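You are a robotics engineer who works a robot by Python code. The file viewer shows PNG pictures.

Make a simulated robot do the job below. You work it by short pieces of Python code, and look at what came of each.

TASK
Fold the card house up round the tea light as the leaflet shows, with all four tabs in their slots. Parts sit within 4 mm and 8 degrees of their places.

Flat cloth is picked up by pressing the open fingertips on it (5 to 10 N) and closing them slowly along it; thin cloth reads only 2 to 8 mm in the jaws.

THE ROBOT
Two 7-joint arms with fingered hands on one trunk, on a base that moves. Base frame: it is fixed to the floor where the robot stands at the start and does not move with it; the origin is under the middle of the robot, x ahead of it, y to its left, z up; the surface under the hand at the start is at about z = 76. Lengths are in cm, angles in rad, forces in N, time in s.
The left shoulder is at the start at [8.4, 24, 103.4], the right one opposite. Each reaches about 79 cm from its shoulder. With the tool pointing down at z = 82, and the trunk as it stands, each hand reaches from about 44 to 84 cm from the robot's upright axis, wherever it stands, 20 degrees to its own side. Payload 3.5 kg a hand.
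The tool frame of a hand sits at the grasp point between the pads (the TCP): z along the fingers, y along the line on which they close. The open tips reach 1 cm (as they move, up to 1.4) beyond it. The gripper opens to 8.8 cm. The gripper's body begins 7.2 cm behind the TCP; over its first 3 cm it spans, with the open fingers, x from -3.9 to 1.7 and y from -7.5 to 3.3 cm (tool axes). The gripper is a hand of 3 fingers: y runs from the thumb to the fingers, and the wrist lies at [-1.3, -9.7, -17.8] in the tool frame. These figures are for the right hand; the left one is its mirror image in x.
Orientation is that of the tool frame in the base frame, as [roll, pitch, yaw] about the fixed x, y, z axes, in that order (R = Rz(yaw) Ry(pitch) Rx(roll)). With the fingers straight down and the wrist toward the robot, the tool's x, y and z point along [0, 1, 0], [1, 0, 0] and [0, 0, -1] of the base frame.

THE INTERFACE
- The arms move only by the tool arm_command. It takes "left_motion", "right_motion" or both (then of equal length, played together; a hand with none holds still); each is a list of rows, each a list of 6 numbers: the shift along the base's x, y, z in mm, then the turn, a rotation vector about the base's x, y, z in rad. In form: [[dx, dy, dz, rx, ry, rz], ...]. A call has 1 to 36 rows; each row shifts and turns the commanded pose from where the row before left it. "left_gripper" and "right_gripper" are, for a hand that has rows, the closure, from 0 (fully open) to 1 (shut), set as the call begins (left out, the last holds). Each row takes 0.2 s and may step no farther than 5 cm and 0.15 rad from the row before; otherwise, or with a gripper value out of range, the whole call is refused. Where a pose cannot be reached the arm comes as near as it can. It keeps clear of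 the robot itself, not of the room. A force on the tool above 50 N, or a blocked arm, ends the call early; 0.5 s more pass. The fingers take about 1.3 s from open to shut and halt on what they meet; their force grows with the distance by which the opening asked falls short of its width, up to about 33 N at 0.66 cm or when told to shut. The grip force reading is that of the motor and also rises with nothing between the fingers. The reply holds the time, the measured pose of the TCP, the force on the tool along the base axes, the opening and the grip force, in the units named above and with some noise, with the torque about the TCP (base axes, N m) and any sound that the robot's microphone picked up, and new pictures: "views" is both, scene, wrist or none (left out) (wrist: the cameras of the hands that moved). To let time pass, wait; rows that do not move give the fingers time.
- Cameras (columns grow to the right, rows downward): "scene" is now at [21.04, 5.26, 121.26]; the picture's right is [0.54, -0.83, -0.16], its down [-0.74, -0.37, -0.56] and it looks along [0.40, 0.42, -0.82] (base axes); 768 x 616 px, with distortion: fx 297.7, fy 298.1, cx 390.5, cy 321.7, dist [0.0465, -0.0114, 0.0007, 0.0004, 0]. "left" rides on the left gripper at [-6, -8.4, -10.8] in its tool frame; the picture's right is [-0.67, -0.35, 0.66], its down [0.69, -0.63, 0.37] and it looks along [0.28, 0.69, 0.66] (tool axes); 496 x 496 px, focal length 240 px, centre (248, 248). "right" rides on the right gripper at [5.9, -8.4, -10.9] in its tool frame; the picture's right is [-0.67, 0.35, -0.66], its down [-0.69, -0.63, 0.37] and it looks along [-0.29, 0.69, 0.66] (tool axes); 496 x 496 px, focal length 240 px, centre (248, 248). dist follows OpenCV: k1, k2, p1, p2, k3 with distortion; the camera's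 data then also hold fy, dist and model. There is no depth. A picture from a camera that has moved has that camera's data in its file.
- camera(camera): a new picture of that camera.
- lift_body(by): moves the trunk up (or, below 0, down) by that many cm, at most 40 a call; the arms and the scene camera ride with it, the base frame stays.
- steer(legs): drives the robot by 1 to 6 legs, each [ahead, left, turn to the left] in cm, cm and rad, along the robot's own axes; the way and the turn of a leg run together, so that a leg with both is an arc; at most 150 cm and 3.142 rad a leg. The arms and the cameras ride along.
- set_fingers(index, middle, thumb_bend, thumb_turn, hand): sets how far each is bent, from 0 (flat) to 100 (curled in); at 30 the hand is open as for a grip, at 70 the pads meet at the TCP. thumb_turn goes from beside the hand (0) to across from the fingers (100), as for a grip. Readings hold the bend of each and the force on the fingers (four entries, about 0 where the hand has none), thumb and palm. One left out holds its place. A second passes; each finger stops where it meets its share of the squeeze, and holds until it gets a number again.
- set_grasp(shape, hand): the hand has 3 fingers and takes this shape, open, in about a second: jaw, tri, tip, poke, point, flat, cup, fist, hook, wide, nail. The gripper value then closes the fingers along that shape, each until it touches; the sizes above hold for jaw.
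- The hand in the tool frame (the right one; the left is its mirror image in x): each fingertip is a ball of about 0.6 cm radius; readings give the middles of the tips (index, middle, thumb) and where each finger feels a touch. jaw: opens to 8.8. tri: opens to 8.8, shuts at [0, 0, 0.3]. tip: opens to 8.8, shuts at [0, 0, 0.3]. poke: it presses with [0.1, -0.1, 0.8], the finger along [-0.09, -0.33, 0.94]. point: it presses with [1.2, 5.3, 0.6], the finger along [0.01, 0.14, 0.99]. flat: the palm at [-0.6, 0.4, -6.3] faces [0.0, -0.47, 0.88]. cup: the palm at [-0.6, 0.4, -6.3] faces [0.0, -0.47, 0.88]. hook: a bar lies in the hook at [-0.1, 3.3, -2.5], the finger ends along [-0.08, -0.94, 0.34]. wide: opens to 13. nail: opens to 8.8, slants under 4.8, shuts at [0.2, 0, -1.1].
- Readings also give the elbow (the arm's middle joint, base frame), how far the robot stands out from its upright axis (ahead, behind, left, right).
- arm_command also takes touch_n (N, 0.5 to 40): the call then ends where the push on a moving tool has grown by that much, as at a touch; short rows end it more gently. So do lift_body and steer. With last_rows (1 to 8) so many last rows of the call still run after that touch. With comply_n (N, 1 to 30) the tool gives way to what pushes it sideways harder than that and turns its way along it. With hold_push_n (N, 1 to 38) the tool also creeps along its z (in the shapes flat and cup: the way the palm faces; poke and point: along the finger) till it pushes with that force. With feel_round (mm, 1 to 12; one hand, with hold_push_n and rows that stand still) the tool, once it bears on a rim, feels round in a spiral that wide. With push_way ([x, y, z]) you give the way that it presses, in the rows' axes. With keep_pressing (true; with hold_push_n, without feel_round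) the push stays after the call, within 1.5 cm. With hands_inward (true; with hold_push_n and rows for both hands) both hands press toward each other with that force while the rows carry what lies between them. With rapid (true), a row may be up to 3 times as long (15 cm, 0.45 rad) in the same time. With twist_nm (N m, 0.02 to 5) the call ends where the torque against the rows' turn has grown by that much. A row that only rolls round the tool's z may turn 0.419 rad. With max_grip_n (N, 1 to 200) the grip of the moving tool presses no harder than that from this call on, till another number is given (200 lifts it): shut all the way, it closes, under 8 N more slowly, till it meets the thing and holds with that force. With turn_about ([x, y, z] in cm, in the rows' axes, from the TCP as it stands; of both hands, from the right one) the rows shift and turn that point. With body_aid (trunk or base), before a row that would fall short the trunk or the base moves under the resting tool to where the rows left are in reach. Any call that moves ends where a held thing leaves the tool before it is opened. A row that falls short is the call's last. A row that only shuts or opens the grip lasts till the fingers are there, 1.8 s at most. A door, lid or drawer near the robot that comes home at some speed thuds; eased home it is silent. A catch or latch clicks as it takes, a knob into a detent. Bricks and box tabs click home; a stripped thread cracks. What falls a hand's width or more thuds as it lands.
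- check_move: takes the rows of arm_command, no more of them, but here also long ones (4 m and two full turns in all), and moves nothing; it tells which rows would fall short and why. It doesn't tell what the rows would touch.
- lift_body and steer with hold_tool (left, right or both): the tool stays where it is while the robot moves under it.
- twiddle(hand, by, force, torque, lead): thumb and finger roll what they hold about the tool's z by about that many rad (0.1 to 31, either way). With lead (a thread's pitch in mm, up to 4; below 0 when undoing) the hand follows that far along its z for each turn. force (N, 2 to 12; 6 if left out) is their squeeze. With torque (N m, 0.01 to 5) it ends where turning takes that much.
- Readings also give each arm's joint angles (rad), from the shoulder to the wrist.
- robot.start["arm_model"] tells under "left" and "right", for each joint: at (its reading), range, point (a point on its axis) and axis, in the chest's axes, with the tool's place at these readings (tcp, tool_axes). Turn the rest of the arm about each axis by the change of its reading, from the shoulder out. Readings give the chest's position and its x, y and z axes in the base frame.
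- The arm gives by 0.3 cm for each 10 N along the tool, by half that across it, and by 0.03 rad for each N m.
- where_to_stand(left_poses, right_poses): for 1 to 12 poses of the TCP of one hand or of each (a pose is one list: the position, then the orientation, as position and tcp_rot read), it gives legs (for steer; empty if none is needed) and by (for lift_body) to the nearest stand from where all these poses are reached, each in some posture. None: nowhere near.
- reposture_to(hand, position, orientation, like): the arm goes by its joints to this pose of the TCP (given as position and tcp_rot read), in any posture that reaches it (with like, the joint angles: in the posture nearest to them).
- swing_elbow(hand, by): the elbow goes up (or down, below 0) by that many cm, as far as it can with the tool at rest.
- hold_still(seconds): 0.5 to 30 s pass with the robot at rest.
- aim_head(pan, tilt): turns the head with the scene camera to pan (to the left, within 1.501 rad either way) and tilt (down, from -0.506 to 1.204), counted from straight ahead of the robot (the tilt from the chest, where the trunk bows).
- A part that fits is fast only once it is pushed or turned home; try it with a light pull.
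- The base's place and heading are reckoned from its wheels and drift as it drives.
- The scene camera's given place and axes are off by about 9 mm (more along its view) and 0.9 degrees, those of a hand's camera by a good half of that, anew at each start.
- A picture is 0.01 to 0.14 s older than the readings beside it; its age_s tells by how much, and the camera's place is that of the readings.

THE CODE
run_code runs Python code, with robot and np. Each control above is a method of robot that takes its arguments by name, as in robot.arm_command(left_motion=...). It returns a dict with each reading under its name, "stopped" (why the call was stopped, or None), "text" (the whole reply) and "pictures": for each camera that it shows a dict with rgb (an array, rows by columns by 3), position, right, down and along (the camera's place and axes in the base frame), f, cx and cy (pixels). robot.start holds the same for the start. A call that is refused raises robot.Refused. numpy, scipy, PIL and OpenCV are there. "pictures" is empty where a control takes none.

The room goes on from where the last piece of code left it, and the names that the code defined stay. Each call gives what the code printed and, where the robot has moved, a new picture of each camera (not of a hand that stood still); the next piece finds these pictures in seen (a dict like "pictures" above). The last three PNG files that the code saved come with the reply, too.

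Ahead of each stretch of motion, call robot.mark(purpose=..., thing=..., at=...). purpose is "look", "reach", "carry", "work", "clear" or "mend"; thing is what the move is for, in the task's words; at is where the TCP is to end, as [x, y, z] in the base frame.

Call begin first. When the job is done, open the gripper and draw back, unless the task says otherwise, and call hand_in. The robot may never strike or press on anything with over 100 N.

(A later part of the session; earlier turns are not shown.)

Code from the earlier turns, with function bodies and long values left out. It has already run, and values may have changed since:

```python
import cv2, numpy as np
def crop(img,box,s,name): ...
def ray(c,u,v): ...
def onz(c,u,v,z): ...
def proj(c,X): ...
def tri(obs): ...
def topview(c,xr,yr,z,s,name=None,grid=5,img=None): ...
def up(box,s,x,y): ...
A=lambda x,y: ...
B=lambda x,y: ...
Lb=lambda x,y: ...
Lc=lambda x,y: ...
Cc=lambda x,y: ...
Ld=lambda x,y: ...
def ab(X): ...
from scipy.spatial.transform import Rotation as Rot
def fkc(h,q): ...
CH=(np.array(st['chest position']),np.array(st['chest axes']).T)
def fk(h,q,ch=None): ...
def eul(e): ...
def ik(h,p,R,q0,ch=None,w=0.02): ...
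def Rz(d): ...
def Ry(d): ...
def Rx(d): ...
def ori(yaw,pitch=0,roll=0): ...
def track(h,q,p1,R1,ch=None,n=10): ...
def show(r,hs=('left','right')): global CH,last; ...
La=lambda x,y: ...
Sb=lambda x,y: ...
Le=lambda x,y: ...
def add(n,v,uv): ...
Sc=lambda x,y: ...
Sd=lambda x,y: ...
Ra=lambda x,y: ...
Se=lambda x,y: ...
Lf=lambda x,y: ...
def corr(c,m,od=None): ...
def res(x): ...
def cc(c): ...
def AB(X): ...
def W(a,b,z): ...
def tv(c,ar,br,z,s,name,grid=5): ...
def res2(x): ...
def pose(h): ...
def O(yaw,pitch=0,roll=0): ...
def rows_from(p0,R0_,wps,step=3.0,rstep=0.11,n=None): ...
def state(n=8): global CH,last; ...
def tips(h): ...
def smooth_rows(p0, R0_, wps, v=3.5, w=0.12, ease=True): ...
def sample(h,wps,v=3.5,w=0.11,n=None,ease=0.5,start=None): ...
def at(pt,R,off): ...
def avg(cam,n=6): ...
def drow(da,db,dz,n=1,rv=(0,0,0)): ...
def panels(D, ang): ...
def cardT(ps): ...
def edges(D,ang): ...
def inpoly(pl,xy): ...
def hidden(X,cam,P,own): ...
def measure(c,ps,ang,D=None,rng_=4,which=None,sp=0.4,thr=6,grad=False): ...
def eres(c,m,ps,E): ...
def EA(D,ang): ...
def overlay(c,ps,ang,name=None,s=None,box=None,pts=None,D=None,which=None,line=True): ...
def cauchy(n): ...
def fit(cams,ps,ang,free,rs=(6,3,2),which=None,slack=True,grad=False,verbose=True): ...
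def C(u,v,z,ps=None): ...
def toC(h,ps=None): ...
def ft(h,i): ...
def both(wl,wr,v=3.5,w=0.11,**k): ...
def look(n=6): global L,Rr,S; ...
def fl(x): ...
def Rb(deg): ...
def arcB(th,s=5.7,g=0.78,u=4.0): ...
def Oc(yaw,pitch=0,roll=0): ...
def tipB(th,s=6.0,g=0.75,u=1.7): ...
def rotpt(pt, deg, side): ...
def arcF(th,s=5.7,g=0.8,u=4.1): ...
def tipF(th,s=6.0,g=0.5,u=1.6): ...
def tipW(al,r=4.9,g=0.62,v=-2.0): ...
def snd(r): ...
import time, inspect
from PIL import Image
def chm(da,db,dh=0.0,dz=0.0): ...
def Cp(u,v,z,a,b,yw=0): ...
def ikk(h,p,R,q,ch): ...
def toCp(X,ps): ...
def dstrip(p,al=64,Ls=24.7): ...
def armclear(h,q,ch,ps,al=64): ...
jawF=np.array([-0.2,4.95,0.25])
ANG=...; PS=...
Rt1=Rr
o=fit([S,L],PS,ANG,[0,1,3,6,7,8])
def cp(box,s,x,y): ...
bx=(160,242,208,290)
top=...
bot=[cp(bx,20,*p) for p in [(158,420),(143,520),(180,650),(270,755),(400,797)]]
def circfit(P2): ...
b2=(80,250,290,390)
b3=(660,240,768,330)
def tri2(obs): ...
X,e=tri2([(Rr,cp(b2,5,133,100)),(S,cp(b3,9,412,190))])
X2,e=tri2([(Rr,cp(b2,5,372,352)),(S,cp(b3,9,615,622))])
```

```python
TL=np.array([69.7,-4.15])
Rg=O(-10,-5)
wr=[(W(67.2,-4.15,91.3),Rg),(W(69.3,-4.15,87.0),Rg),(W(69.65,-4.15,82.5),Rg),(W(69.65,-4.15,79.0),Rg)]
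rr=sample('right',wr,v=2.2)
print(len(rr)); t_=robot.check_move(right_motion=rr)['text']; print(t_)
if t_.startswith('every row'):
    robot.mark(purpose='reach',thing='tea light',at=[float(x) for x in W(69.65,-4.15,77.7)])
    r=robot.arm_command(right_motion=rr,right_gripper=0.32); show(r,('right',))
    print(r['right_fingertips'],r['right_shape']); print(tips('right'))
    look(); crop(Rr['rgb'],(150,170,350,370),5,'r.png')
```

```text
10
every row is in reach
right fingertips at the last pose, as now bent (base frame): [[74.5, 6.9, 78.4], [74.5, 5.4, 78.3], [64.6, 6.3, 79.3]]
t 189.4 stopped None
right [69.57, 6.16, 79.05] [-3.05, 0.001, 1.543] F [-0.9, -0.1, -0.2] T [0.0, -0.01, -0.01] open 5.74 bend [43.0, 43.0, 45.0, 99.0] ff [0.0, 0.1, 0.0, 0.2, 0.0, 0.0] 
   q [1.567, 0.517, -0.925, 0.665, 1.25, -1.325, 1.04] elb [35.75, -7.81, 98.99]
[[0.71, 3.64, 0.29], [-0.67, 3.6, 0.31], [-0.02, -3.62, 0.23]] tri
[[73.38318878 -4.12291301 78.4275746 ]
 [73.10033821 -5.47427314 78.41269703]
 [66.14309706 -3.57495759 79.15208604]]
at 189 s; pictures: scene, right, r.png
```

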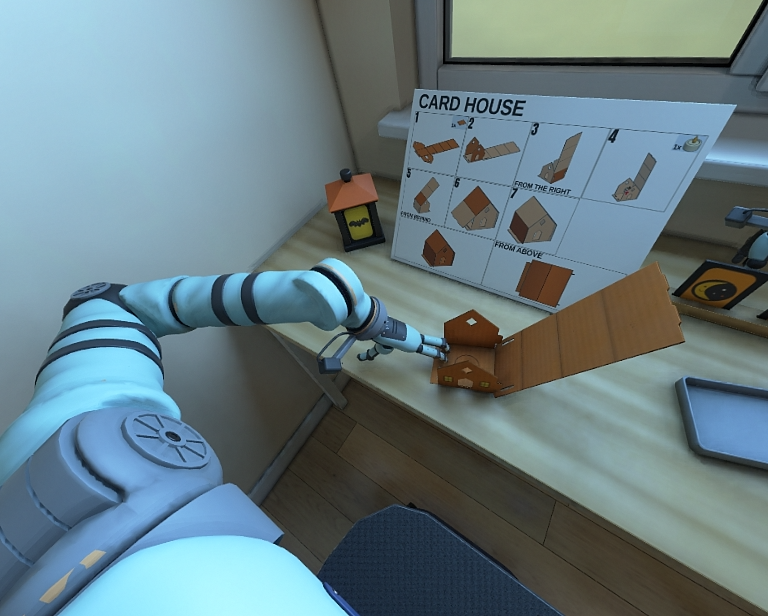

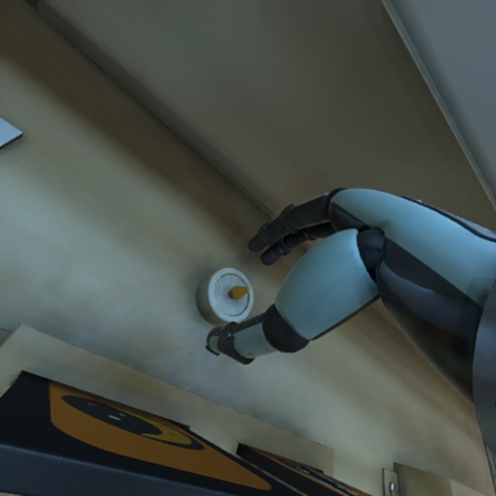

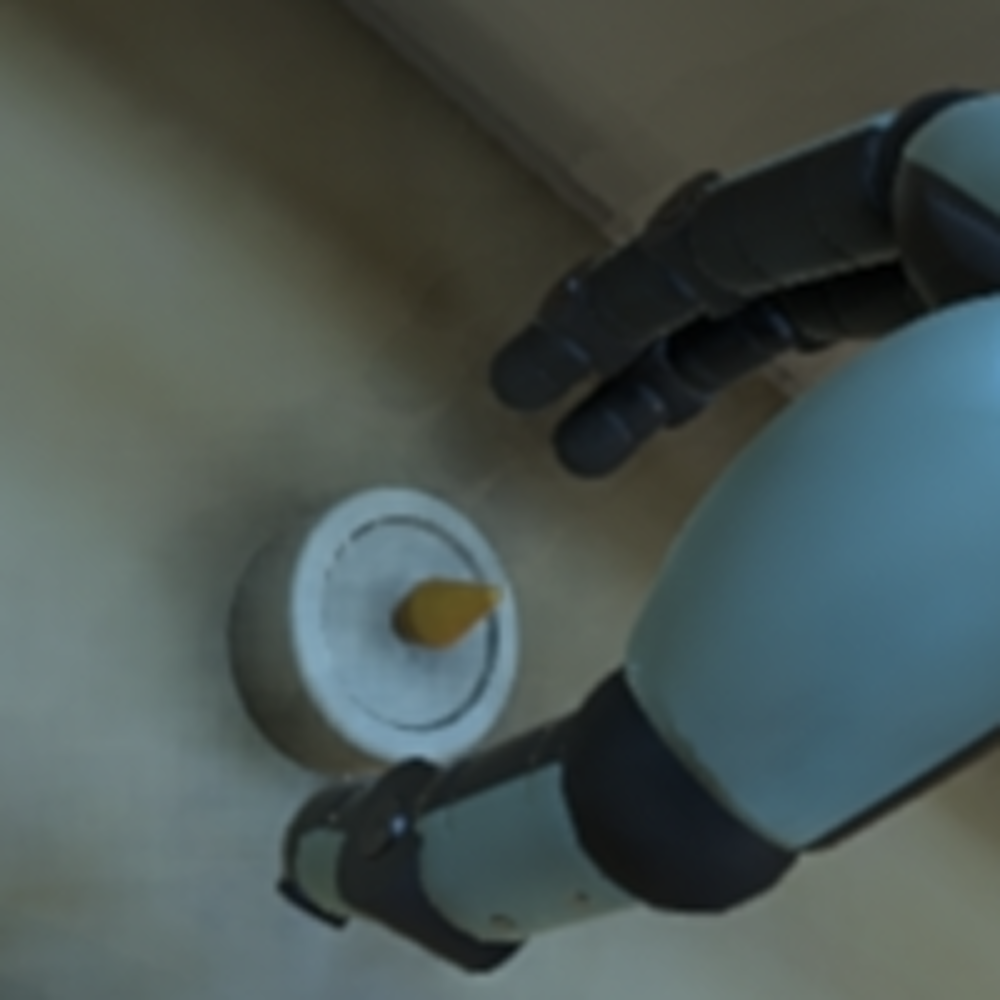

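```python
def tl_model(c,R_,r=1.83,h=1.55,n=40):
    th=np.linspace(0,2*np.pi,n,endpoint=False); ring=np.c_[r*np.cos(th),r*np.sin(th),np.zeros(n)]
    return c+ring@R_.T, c+(ring+[0,0,h])@R_.T
def drawpts(c,Xs,box,s,name,cols=((0,255,255),(255,0,255),(255,255,0))):
    im=np.array(Image.fromarray(c['rgb']).crop(box).resize((int((box[2]-box[0])*s),int((box[3]-box[1])*s)),Image.BICUBIC)).copy()
    for X,col in zip(Xs,cols):
        for x in X:
            p=np.array(proj(c,x)).ravel()
            cv2.circle(im,(int(round((p[0]+0.5-box[0])*s)),int(round((p[1]+0.5-box[1])*s))),2,col,-1)
    Image.fromarray(im).save(name)
bx=(150,170,350,370)
top=[cp(bx,5,*p) for p in [(390,487),(320,520),(293,600),(305,680),(350,738),(490,725),(520,640),(500,560),(450,505)]]
bot=[cp(bx,5,*p) for p in [(240,585),(229,640),(245,705),(290,755)]]
for z in (77.45,77.55,77.65,77.75):
    P2=np.array([AB(onz(Rr,*p,z))[:2] for p in top]); c_,r_=circfit(P2)
    Pb=np.array([AB(onz(Rr,*p,76.0))[:2] for p in bot])
    print(z,np.round(c_,2),round(r_,2),np.round(np.linalg.norm(Pb-c_,axis=1),2))
X,e=tri2([(Rr,cp(bx,5,502,592)),(Rt1,cp((160,242),20,655,378))]); print('flame tip',AB(X),e)
print(AB(pose('right')[0]))
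```

```text
77.45 [69.8  -4.44] 1.84 [1.91 1.96 1.97 1.92]
77.55 [69.75 -4.38] 1.83 [1.85 1.89 1.9  1.86]
77.65 [69.69 -4.33] 1.81 [1.79 1.82 1.83 1.8 ]
77.75 [69.64 -4.28] 1.8 [1.74 1.75 1.75 1.75]
flame tip [69.3024158  -3.90504679 80.22178944] [array([ 0.1, -0.1]), array([-0. ,  0.1])]
[69.71633959 -4.19076301 79.05      ]
at 189 s; pictures: none, as the robot has not moved
```

```python
p0=pose('right')[0]; d=(W(69.72,-4.33,77.25)-p0)*10
rows=[[float(x) for x in d*f]+[0,0,0] for f in (0.4,0.35,0.25)]
r=robot.arm_command(right_motion=rows,right_gripper=0.40); show(r,('right',)); print(tips('right'))
r=robot.arm_command(right_motion=[[0]*6],right_gripper=1,max_grip_n=9); show(r,('right',)); print(tips('right'), r['right_fingertips'], r.get('right_touch'), r['right_grasp_force'])
look(); crop(Rr['rgb'],(150,170,350,370),5,'r.png')
```

```text
t 190.3 stopped None
right [69.72, 6.18, 77.35] [-3.05, 0.001, 1.543] F [0.2, -1.3, 2.5] T [-0.06, -0.06, -0.01] open 5.05 bend [47.0, 46.0, 48.0, 99.0] ff [0.0, 1.7, 0.0, 0.1, 0.0, 0.1] 
   q [1.552, 0.494, -0.93, 0.628, 1.225, -1.276, 1.018] elb [35.49, -7.73, 98.53]
[[73.09493781 -3.98606924 76.77954639]
 [72.99242771 -5.49148502 76.69579086]
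 [66.71574316 -3.56092739 77.45432787]]
t 192.0 stopped None
right [69.66, 6.02, 77.2] [-3.05, 0.001, 1.543] F [0.4, 0.1, 0.6] T [0.0, -0.03, -0.02] open 3.02 bend [57.0, 57.0, 56.0, 100.0] ff [4.3, 3.9, 0.1, 0.0, 7.3, 0.0] 
   q [1.548, 0.497, -0.93, 0.632, 1.225, -1.276, 1.019] elb [35.62, -7.93, 97.89]
[[71.83127248 -4.00643685 76.73846926]
 [71.56187014 -5.39067417 76.71183432]
 [67.57954426 -3.99069608 77.16409753]] [[0.69, 1.99, 0.28], [-0.72, 1.97, 0.31], [-0.04, -2.22, 0.24]] [[0.66, 1.73, 0.35], [-0.56, 1.63, 0.3], [0.03, -1.88, 0.2]] 9.0
at 192 s; pictures: scene, right, r.png
```

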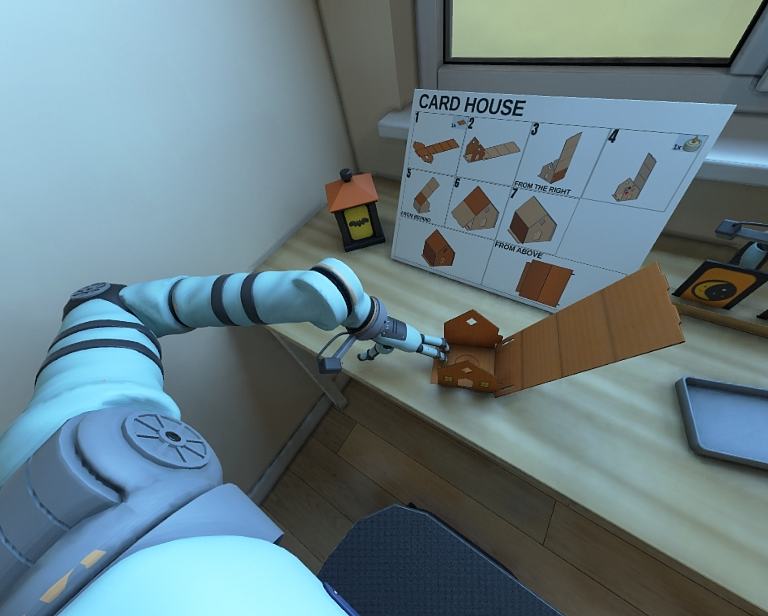

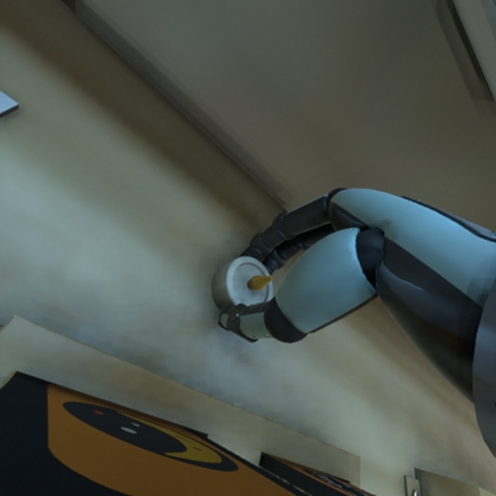

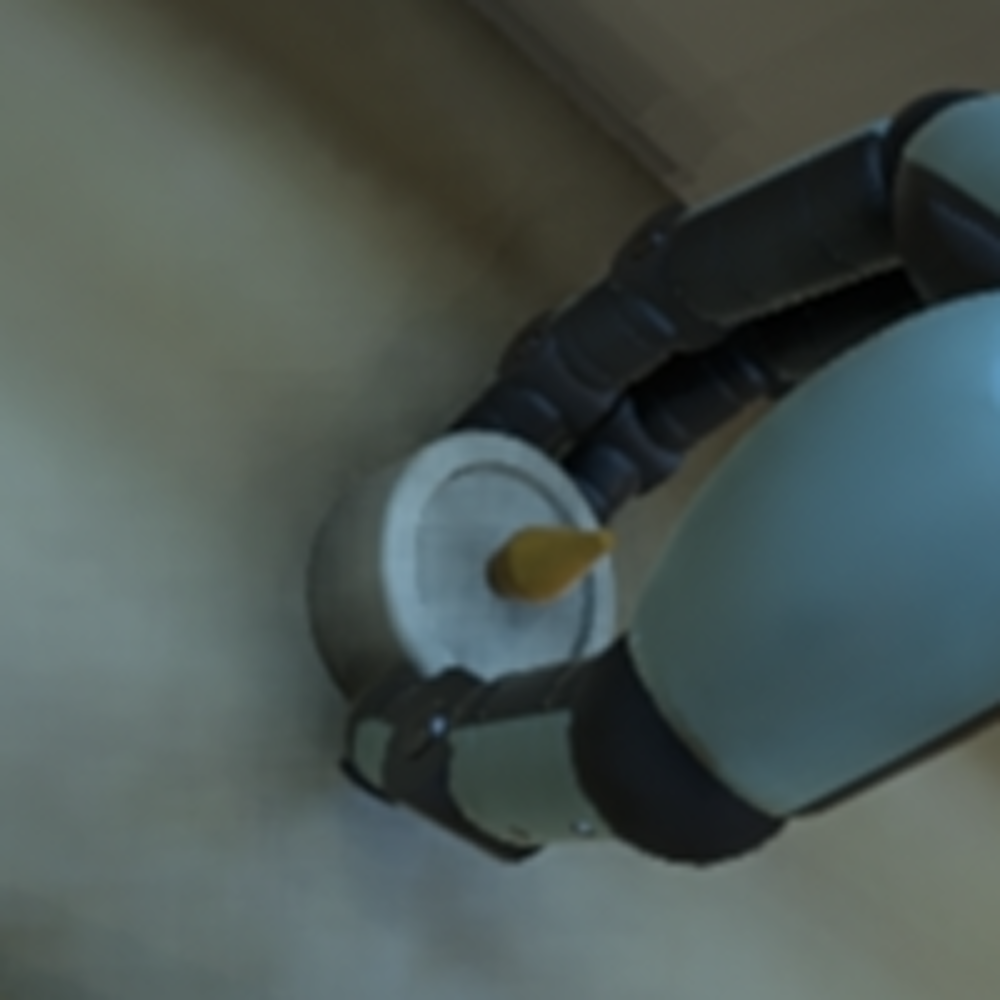

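```python
Rtl0=Rr; pg,Rg_=pose('right')
bx=(150,170,350,370)
top=[cp(bx,5,*p) for p in [(480,431),(415,462),(384,540),(395,630),(614,610),(600,530),(545,458)]]
P2=np.array([AB(onz(Rr,*p,77.6))[:2] for p in top]); c_,r_=circfit(P2); print(c_,r_)
TLt=Rg_.T@(W(c_[0],c_[1],76.0)-pg); TLz=Rg_.T@np.array([0,0,1.]); print('base centre in tool',TLt,TLz)
wr=[(W(69.7,-4.3,80),Rg),(W(69.3,-4.3,85),Rg),(W(67.8,-4.1,89.5),O(-8,-5)),(W(62.5,-3.5,95.5),O(8,-5)),(W(58,-2.5,99.5),O(25,-5))]
rr=sample('right',wr,v=2.8)
print(len(rr)); t_=robot.check_move(right_motion=rr)['text']; print(t_)
if t_.startswith('every row'):
    robot.mark(purpose='carry',thing='tea light',at=[float(x) for x in wr[-1][0]])
    r=robot.arm_command(right_motion=rr); show(r)
    look()
    p,R=pose('right')
    Rtl=np.c_[np.cross([0,1,0],TLz),np.cross(TLz,np.cross([0,1,0],TLz)),TLz]; Rtl/=np.linalg.norm(Rtl,axis=0)
    drawpts(Rr,tl_model(p+R@TLt,R@Rtl,1.82,1.6),(190,235,300,345),9,'r.png')
```

```text
[69.9517585  -4.41503278] 1.8067457869464767
base centre in tool [-0.04090002  0.28623927  1.17880188] [-0.001      -0.0914646  -0.99580783]
13
every row is in reach
right fingertips at the last pose, as now bent (base frame): [[59.0, 7.8, 99.0], [59.7, 6.6, 99.0], [55.9, 4.9, 99.5]]
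t 195.7 stopped None
left [25.96, 40.49, 76.6] [-3.014, -0.066, 0.693] F [-0.5, 1.1, 4.9] T [-0.35, -0.36, 0.03] open 12.97 bend [13.0, 15.0, 0.0, 100.0] ff [0.0, 6.1, 0.0, 0.0, 0.0, 0.0] 
   q [0.483, 1.365, -0.414, 2.433, 1.518, -1.257, 0.393] elb [1.32, 66.98, 96.28]
right [57.83, 6.15, 99.36] [-3.057, -0.006, 2.154] F [0.9, 0.3, 0.5] T [0.0, 0.02, 0.02] open 2.8 bend [57.0, 57.0, 57.0, 100.0] ff [3.9, 3.7, 0.0, 0.0, 7.7, 0.0] 
   q [1.627, 0.925, -0.712, 1.424, 1.855, -1.836, 0.918] elb [34.61, -19.03, 105.33]
at 196 s; pictures: scene, right, r.png
```

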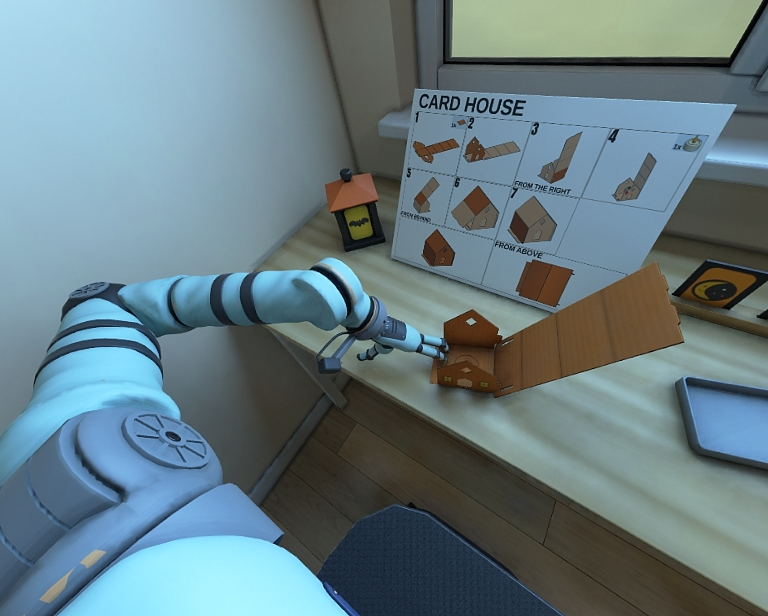

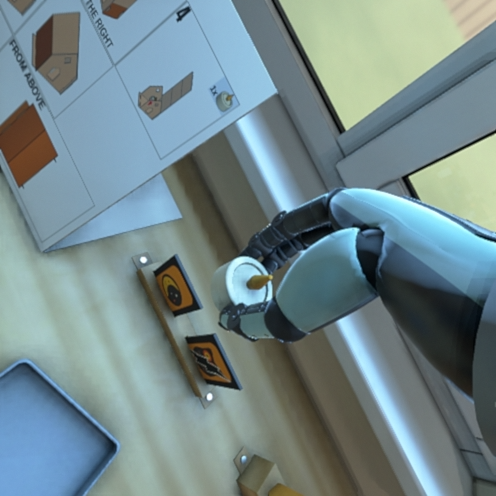

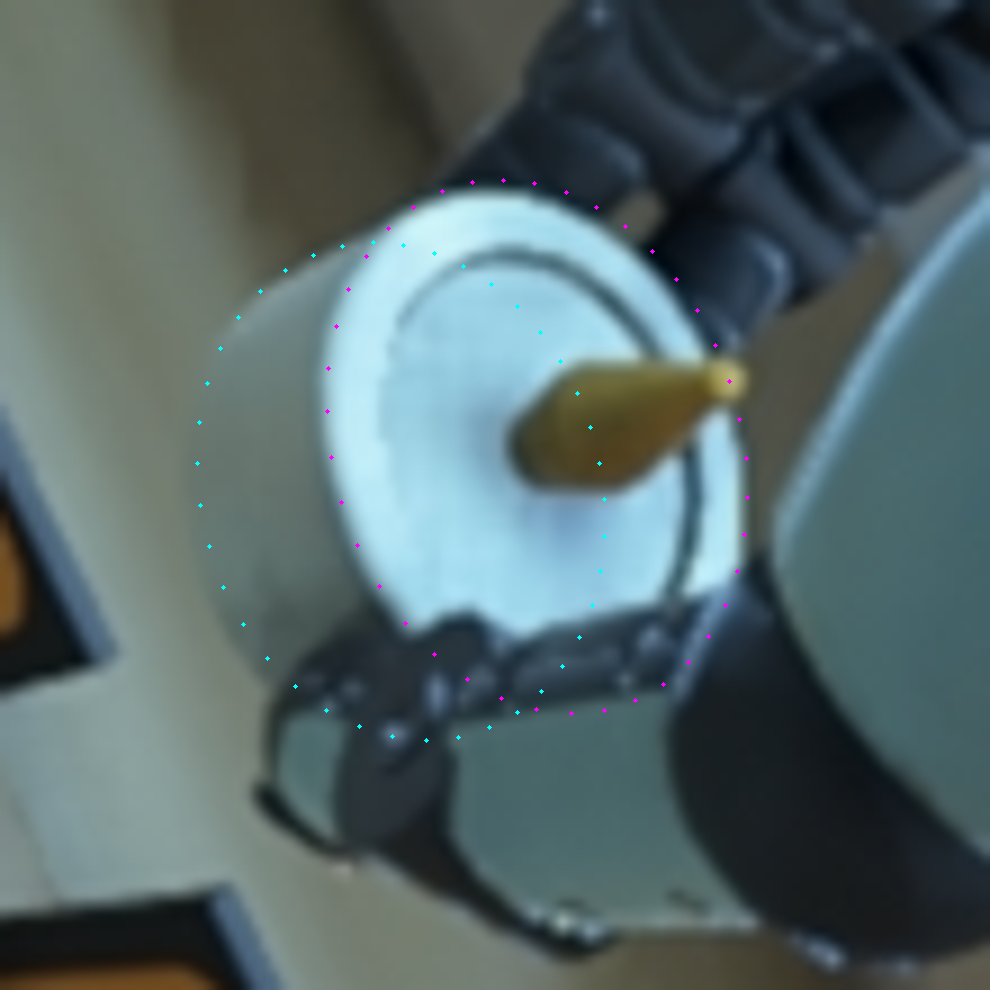

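```python
PS=o[0]; ANG=o[1]; print(PS,ANG)
qR=np.array(last['right_joint angles']); psi=PS[3]
for da in (-17,-15,-13,-11,-9):
    ch=chm(da,0,0); s=''
    for yw in (65,75):
        q,e=ik('right',W(*C(0,0,1.2)),O(yw+psi,-5),np.array([1.3,0.4,-1.0,1.0,1.6,-1.4,0.0]),ch)[:2]
        s+=f' | yaw{yw} e{e:.1f} q4 {q[3]:.2f} clr {armclear("right",q,ch,PS,57.5)[:2]}'
    for (u,z,yw) in [(10.3,6.8,75),(5.1,14,85),(-3.95,7.4,90)]:
        p,R=at(C(u,0,z),O(yw+psi,20),jawF)
        q,e=ik('right',p,R,np.array([1.3,0.4,-1.0,1.0,1.6,-1.4,0.0]),ch)[:2]
        s+=f' | sw e{e:.1f} q4 {q[3]:.2f}'
    print(da,s)
```

```text
[35.82410741 26.24787806 76.15       19.56157279  0.          0.        ] [87.93587683 88.44671075 57.51335211 -0.90659622 -0.42671325  2.55706614]
-17  | yaw65 e0.0 q4 0.78 clr [2.2 3.3] | yaw75 e0.0 q4 0.60 clr [2.1 3.1] | sw e0.0 q4 0.89 | sw e0.0 q4 0.70 | sw e0.0 q4 0.20
-15  | yaw65 e0.0 q4 0.95 clr [1.6 3.3] | yaw75 e0.0 q4 0.82 clr [1.2 3.1] | sw e0.0 q4 1.06 | sw e0.0 q4 0.91 | sw e0.0 q4 0.68
-13  | yaw65 e0.0 q4 1.09 clr [1.  3.3] | yaw75 e0.0 q4 0.99 clr [0.5 3.1] | sw e0.0 q4 1.20 | sw e0.0 q4 1.08 | sw e0.0 q4 0.89
-11  | yaw65 e0.0 q4 1.22 clr [0.5 3.3] | yaw75 e0.0 q4 1.12 clr [-0.1  3.1] | sw e0.0 q4 1.33 | sw e0.0 q4 1.22 | sw e0.0 q4 1.05
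-9  | yaw65 e0.0 q4 1.32 clr [-0.   3.3] | yaw75 e0.0 q4 1.24 clr [-0.7  3.1] | sw e0.0 q4 1.44 | sw e0.0 q4 1.34 | sw e0.0 q4 1.18
at 196 s; pictures: none, as the robot has not moved
```

```python
pr,_=pose('right')
robot.mark(purpose='carry',thing='tea light',at=[float(x) for x in pr+W(-14.5,0,0)-W(0,0,0)])
r=robot.steer(legs=[[-14.5,0,0]],hold_tool='left'); show(r)
print(r['robot x, y, heading'], AB(np.array(r['right_position'])), AB(np.array(r['left_position'])))
look()
o=fit([S,L,Rr],PS,ANG,[0,1,3,6,7,8]); PS=o[0]; ANG=o[1]; print(toC('left'))
```

```text
t 199.3 stopped None
left [25.89, 40.38, 76.57] [-3.014, -0.065, 0.691] F [0.1, 0.5, 6.8] T [-0.33, -0.34, 0.02] open 12.95 bend [12.0, 15.0, 0.0, 100.0] ff [0.0, 6.3, 0.1, 0.0, 0.0, 0.1] 
   q [0.883, 1.108, -0.579, 1.887, 1.693, -1.393, 0.145] elb [-3.54, 61.26, 92.9]
right [43.19, 3.65, 99.5] [-3.057, -0.003, 2.151] F [-0.5, -0.4, -0.2] T [-0.01, 0.01, 0.02] open 2.96 bend [57.0, 57.0, 55.0, 100.0] ff [4.0, 3.6, 0.0, 0.1, 7.6, 0.1] 
   q [1.627, 0.925, -0.712, 1.426, 1.857, -1.838, 0.92] elb [19.93, -21.46, 105.37]
[-24.05, 10.06, 0.145] [43.25509949 -2.77398057 99.5       ] [31.57416472 36.10967491 76.57      ]
pose [35.81 26.05 76.15 20.15  0.    0.  ] ang [88.  88.3 57.6 -0.9 -0.4  2.6] n [275, 202, 101] med 0.42 slack 0.06
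[[ -3.71   0.35   0.74]
 [ -3.98   1.71   0.67]
 [-17.61  -1.93   2.61]]
at 199 s; pictures: scene, right
```

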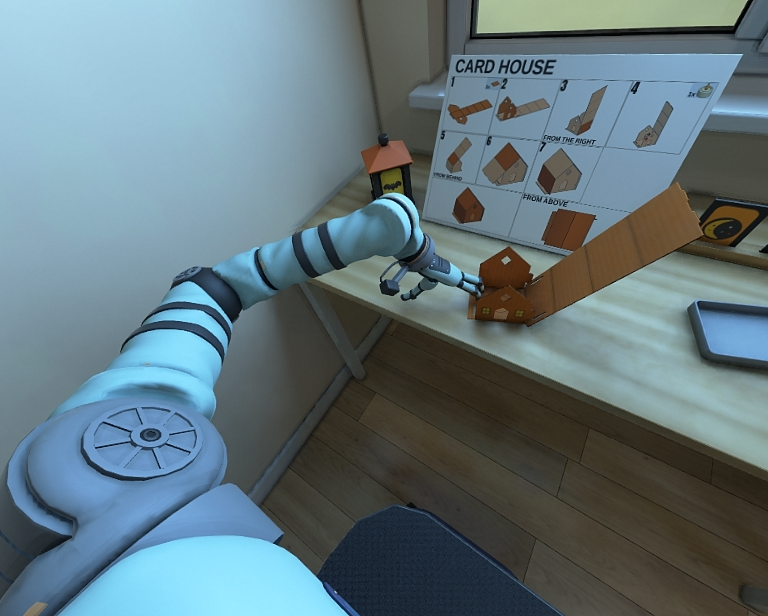

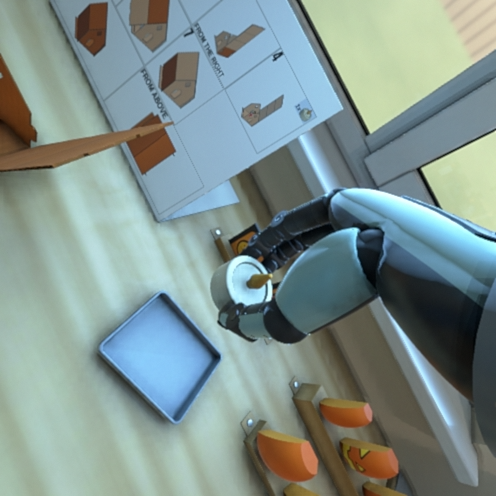

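```python
psi=PS[3]; YP=69
Rp=O(YP+psi,-5)
TLoff=np.array([-0.03,0.15,1.18])
wr=[at(C(22,-2.5,23.0),O(38,-5),TLoff),at(C(14,-1.8,22.8),O(55,-5),TLoff),at(C(6,-0.8,19.5),O(75,-5),TLoff),at(C(1.2,-0.1,14),Rp,TLoff),at(C(0,0,9),Rp,TLoff),at(C(0,0,3.0),Rp,TLoff)]
rr=sample('right',wr,v=2.8)
print(len(rr))
def simrows(h,rows,fn=None):
    p,R=pose(h); q=np.array(last[h+'_joint angles']); out=[]
    for row in rows:
        p=p+np.array(row[:3])/10; R=Rot.from_rotvec(row[3:]).as_matrix()@R
        q,e=ik(h,p,R,q)[:2]; out.append((p,R,q,e))
    return out
for p,R,q,e in simrows('right',rr):
    print(np.round(toCp(p,PS),1),np.round(q,2),round(float(e),2),armclear('right',q,CH,PS,57.5),round(dstrip(toCp(p+R@TLoff,PS),57.5),1))
d=(W(*C(-0.98,0,0))-W(*C(0,0,0)))*10
rl=[[0,0,3.5,0,0,0],[0,0,3.5,0,0,0],[float(d[0]/2),float(d[1]/2),0,0,0,0],[float(d[0]/2),float(d[1]/2),0,0,0,0],[0]*6,[0,0,-3.5,0,0,0],[0,0,-3.5,0,0,0]]
rl=rl+[[0]*6]*(len(rr)-len(rl))
print(robot.check_move(left_motion=rl,right_motion=rr)['text'])
```

```text
20
[28.4 -2.9 23.5] [ 1.64  0.9  -0.72  1.42  1.86 -1.84  0.9 ] 0.0 [21.6 21.3 15.6 14.3] 10.9
[26.9 -2.8 23.7] [ 1.65  0.88 -0.72  1.42  1.88 -1.85  0.89] 0.0 [21.1 20.8 14.8 14.2] 9.4
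[25.1 -2.7 23.8] [ 1.66  0.85 -0.72  1.43  1.89 -1.85  0.87] 0.0 [20.6 20.3 14.1 14.1] 7.8
[23.1 -2.6 24.1] [ 1.68  0.82 -0.72  1.43  1.9  -1.85  0.85] 0.0 [20.  19.8 13.3 14.1] 5.9
[20.9 -2.5 24.2] [ 1.69  0.78 -0.72  1.42  1.92 -1.85  0.81] 0.0 [19.3 19.3 12.6 14.1] 4.0
[18.6 -2.3 24.1] [ 1.7   0.73 -0.72  1.4   1.93 -1.85  0.76] 0.0 [18.4 18.6 11.9 14.1] 2.3
[16.1 -2.  24. ] [ 1.72  0.67 -0.72  1.37  1.94 -1.85  0.7 ] 0.0 [17.5 18.1 11.4 14.2] 2.5
[13.6 -1.8 23.8] [ 1.73  0.61 -0.72  1.34  1.95 -1.85  0.63] 0.0 [16.5 17.5 11.2 14.3] 4.4
[11.2 -1.5 22.8] [ 1.73  0.55 -0.71  1.3   1.95 -1.84  0.53] 0.0 [14.9 16.3 10.5 13.8] 5.8
[ 8.8 -1.2 21.8] [ 1.73  0.48 -0.71  1.25  1.96 -1.83  0.43] 0.0 [13.4 15.4 10.3 13.4] 7.4
[ 6.4 -0.9 20.8] [ 1.73  0.41 -0.7   1.19  1.96 -1.82  0.33] 0.0 [12.1 14.7 10.5 13.2] 8.9
[ 4.5 -0.6 19. ] [ 1.72  0.35 -0.7   1.14  1.95 -1.81  0.22] 0.0 [10.4 13.3 10.2 12.3] 9.4
[ 2.8 -0.4 17. ] [ 1.71  0.29 -0.7   1.07  1.94 -1.79  0.11] 0.0 [ 8.8 12.  10.2 11.6] 9.8
[ 1.2 -0.1 15.2] [ 1.7   0.22 -0.7   1.    1.93 -1.78 -0.  ] 0.0 [ 7.6 11.1 10.5 11.2] 10.2
[ 0.7 -0.1 12.9] [ 1.66  0.2  -0.71  1.    1.88 -1.73 -0.03] 0.0 [ 6.2  9.5  9.7 10.4] 9.4
[ 0.2 -0.1 10.7] [ 1.63  0.18 -0.72  1.    1.84 -1.69 -0.06] 0.0 [5.2 8.4 9.  9.7] 8.7
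[ 0.  -0.   8.7] [ 1.6   0.17 -0.73  0.99  1.8  -1.66 -0.09] 0.0 [4.2 7.2 8.1 8.8] 7.7
[ 0.  -0.   6.9] [ 1.57  0.16 -0.74  0.99  1.77 -1.63 -0.12] 0.0 [3.5 6.3 7.1 7.9] 6.7
[ 0.  -0.   5.4] [ 1.54  0.16 -0.75  0.98  1.75 -1.6  -0.15] 0.0 [3.  5.4 6.3 7.1] 5.9
[ 0.  -0.   4.2] [ 1.52  0.15 -0.75  0.97  1.73 -1.58 -0.17] 0.0 [2.5 4.8 5.6 6.5] 5.3
every row is in reach
left fingertips at the last pose, as now bent (base frame): [[29.5, 35.4, 76.5], [30.5, 36.3, 76.4], [20.9, 46.5, 78.5]]
right fingertips at the last pose, as now bent (base frame): [[30.4, 32.9, 79.8], [31.9, 33.1, 79.8], [31.7, 28.9, 80.3]]
at 199 s; pictures: scene
```

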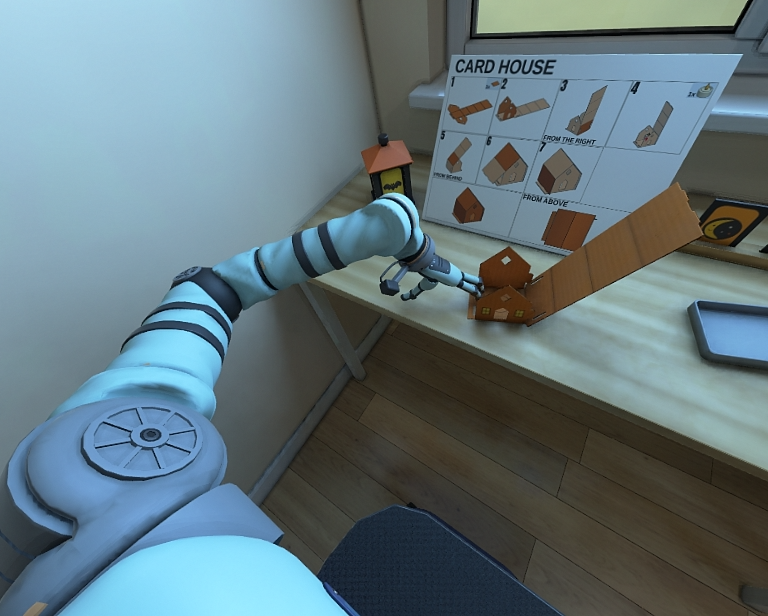

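```python
robot.mark(purpose='carry',thing='tea light',at=[float(x) for x in at(C(0,0,0),Rp,TLoff)[0]])
r=robot.arm_command(left_motion=rl,right_motion=rr); show(r)
look()
o=fit([S,L,Rr],PS,ANG,[0,1,3,6,7,8]); PS=o[0]; ANG=o[1]; print(toC('left'),toC('right'))
p,R=pose('right'); print(toCp(p+R@TLoff,PS))
th=np.linspace(0,2*np.pi,40,endpoint=False); circ=np.array([W(*C(2.03*np.cos(t),2.03*np.sin(t),0)) for t in th])
b_,t_=tl_model(p+R@TLoff,R@Rtl,1.82,1.6)
drawpts(Rr,[b_,t_,circ],(150,200,310,380),5.5,'r.png')
drawpts(L,[b_,t_,circ],(130,100,290,260),6,'l.png')
```

```text
t 203.7 stopped None
left [25.54, 41.35, 76.48] [-3.016, -0.067, 0.688] F [-1.9, 0.2, 7.1] T [-0.34, -0.32, -0.06] open 12.96 bend [12.0, 15.0, 0.0, 100.0] ff [0.0, 6.2, 0.0, 0.0, 0.0, 0.0] 
   q [0.86, 1.133, -0.565, 1.894, 1.709, -1.381, 0.119] elb [-4.16, 61.6, 93.24]
right [31.56, 31.36, 80.15] [-3.054, 0.002, -3.01] F [0.2, 0.4, -0.1] T [0.0, 0.02, 0.0] open 2.92 bend [58.0, 58.0, 56.0, 100.0] ff [4.7, 3.2, 0.0, 0.0, 8.0, 0.0] 
   q [1.522, 0.157, -0.77, 0.986, 1.731, -1.566, -0.161] elb [17.96, -0.8, 95.08]
pose [35.91 26.19 76.15 20.39  0.    0.  ] ang [88.3 87.  57.4 -0.9 -0.4  2.6] n [186, 133, 143] med 0.38 slack 0.19
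[[ -4.64   0.21   0.6 ]
 [ -4.9    1.74   0.54]
 [-18.55  -1.83   2.5 ]] [[-2.33  0.    3.53]
 [-1.6   1.33  3.62]
 [ 1.81 -0.93  4.01]]
[-0.19976105  0.04324906  2.81146414]
at 204 s; pictures: scene, right, left, r.png, l.png
```

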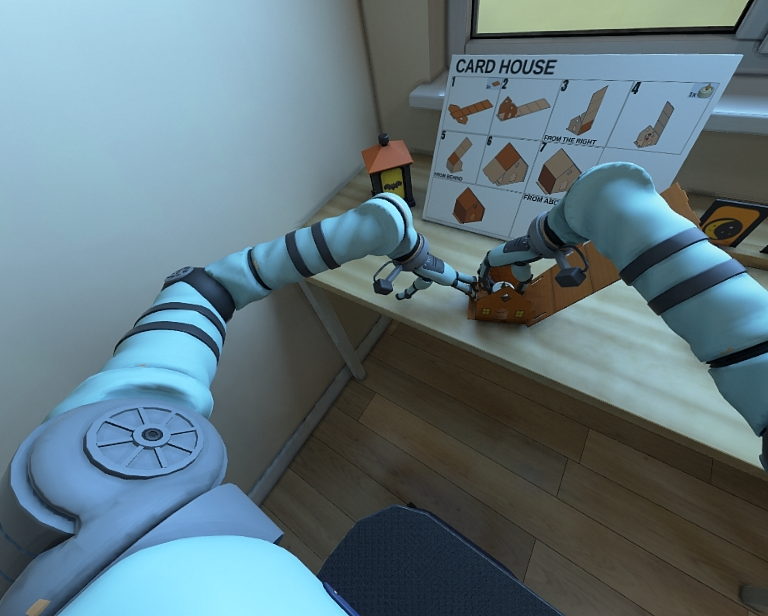

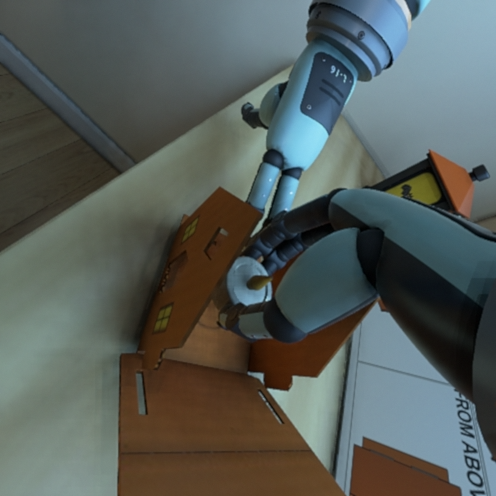

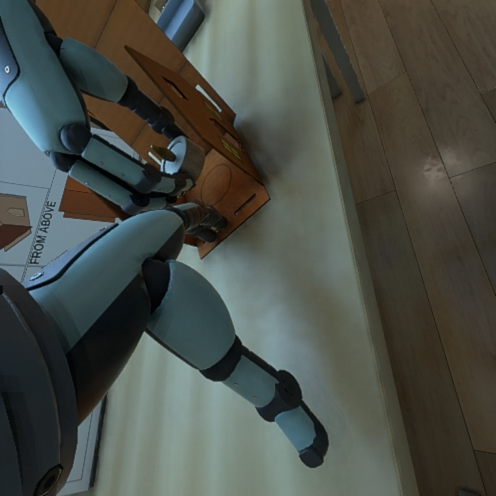

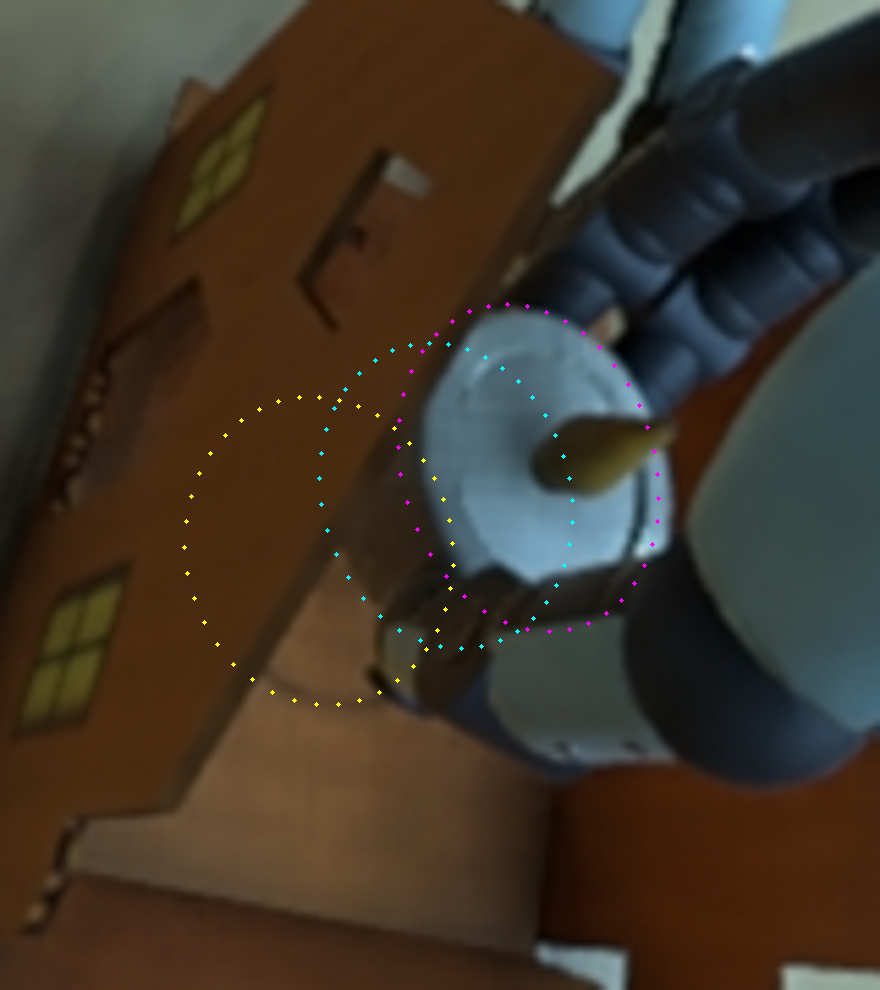

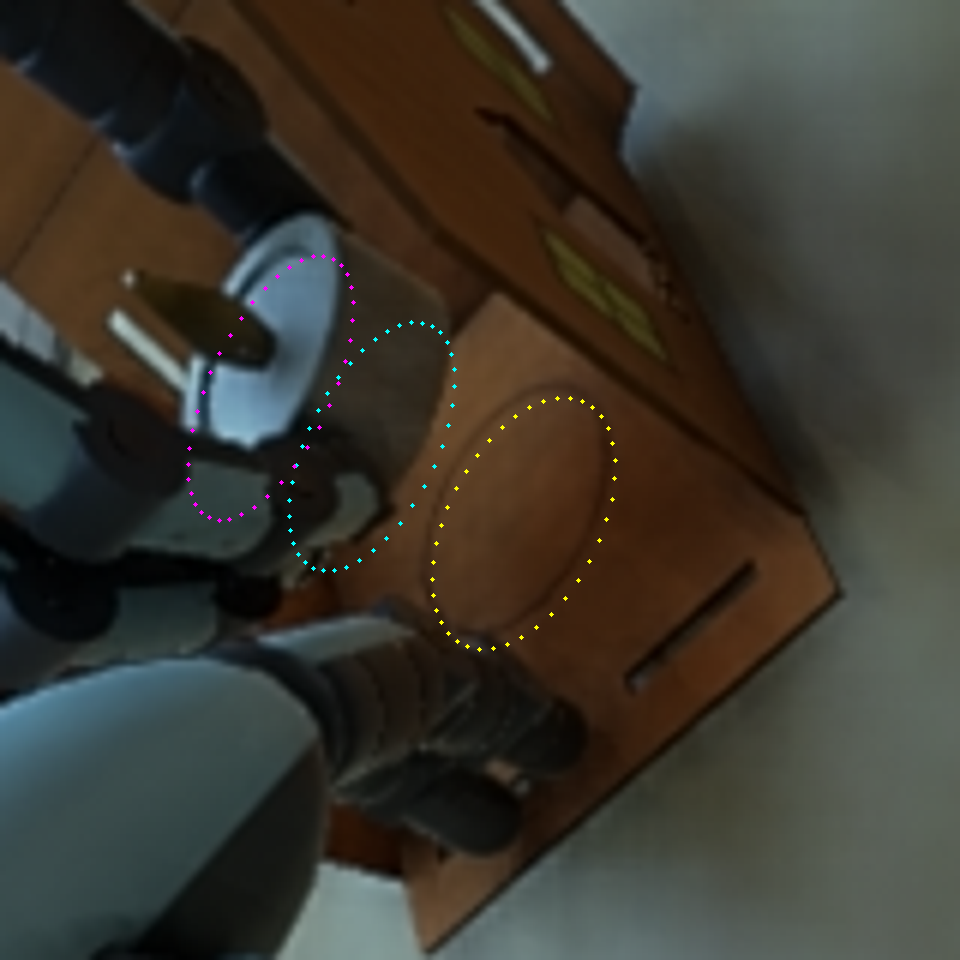

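```python
def cam_in_card(c,ps,ang,free=(0,1,2,3,4,5),verbose=False):
    o=fit([c],ps,ang,list(free),slack=False,verbose=verbose)
    return o[0],o[2][0]
print(cardT(PS))
for nm,c in (('S',S),('L',L),('R',Rr)):
    o=fit([c],PS,ANG,[0,1,2,3,4,5],slack=False)
    o=fit([c],PS,ANG,[0,1,3],slack=False)
crop(L['rgb'],(140,120,260,240),8,'l.png')
crop(Rr['rgb'],(190,235,300,345),9,'r.png')
crop(S['rgb'],(465,255,545,335),12,'s.png')
```

```text
(array([31.64468188, 31.21425193, 76.15      ]), array([[ 0.48314126,  0.87554242,  0.        ],
       [-0.87554242,  0.48314126,  0.        ],
       [ 0.        ,  0.        ,  1.        ]]))
pose [35.82 26.26 75.98 20.21  0.38  0.09] ang [88.3 87.  57.4 -0.9 -0.4  2.6] n [187] med 0.4 slack 0.0
pose [35.61 26.25 76.15 20.34  0.    0.  ] ang [88.3 87.  57.4 -0.9 -0.4  2.6] n [188] med 0.41 slack 0.0
pose [35.82 26.08 76.27 20.34  0.27 -0.14] ang [88.3 87.  57.4 -0.9 -0.4  2.6] n [134] med 0.28 slack 0.0
pose [35.87 25.98 76.15 20.32  0.    0.  ] ang [88.3 87.  57.4 -0.9 -0.4  2.6] n [134] med 0.41 slack 0.0
pose [36.08 26.3  76.19 20.38 -0.14  0.12] ang [88.3 87.  57.4 -0.9 -0.4  2.6] n [144] med 0.41 slack 0.0
pose [36.1  26.33 76.15 20.32  0.    0.  ] ang [88.3 87.  57.4 -0.9 -0.4  2.6] n [143] med 0.45 slack 0.0
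at 204 s; pictures: l.png, r.png, s.png
```

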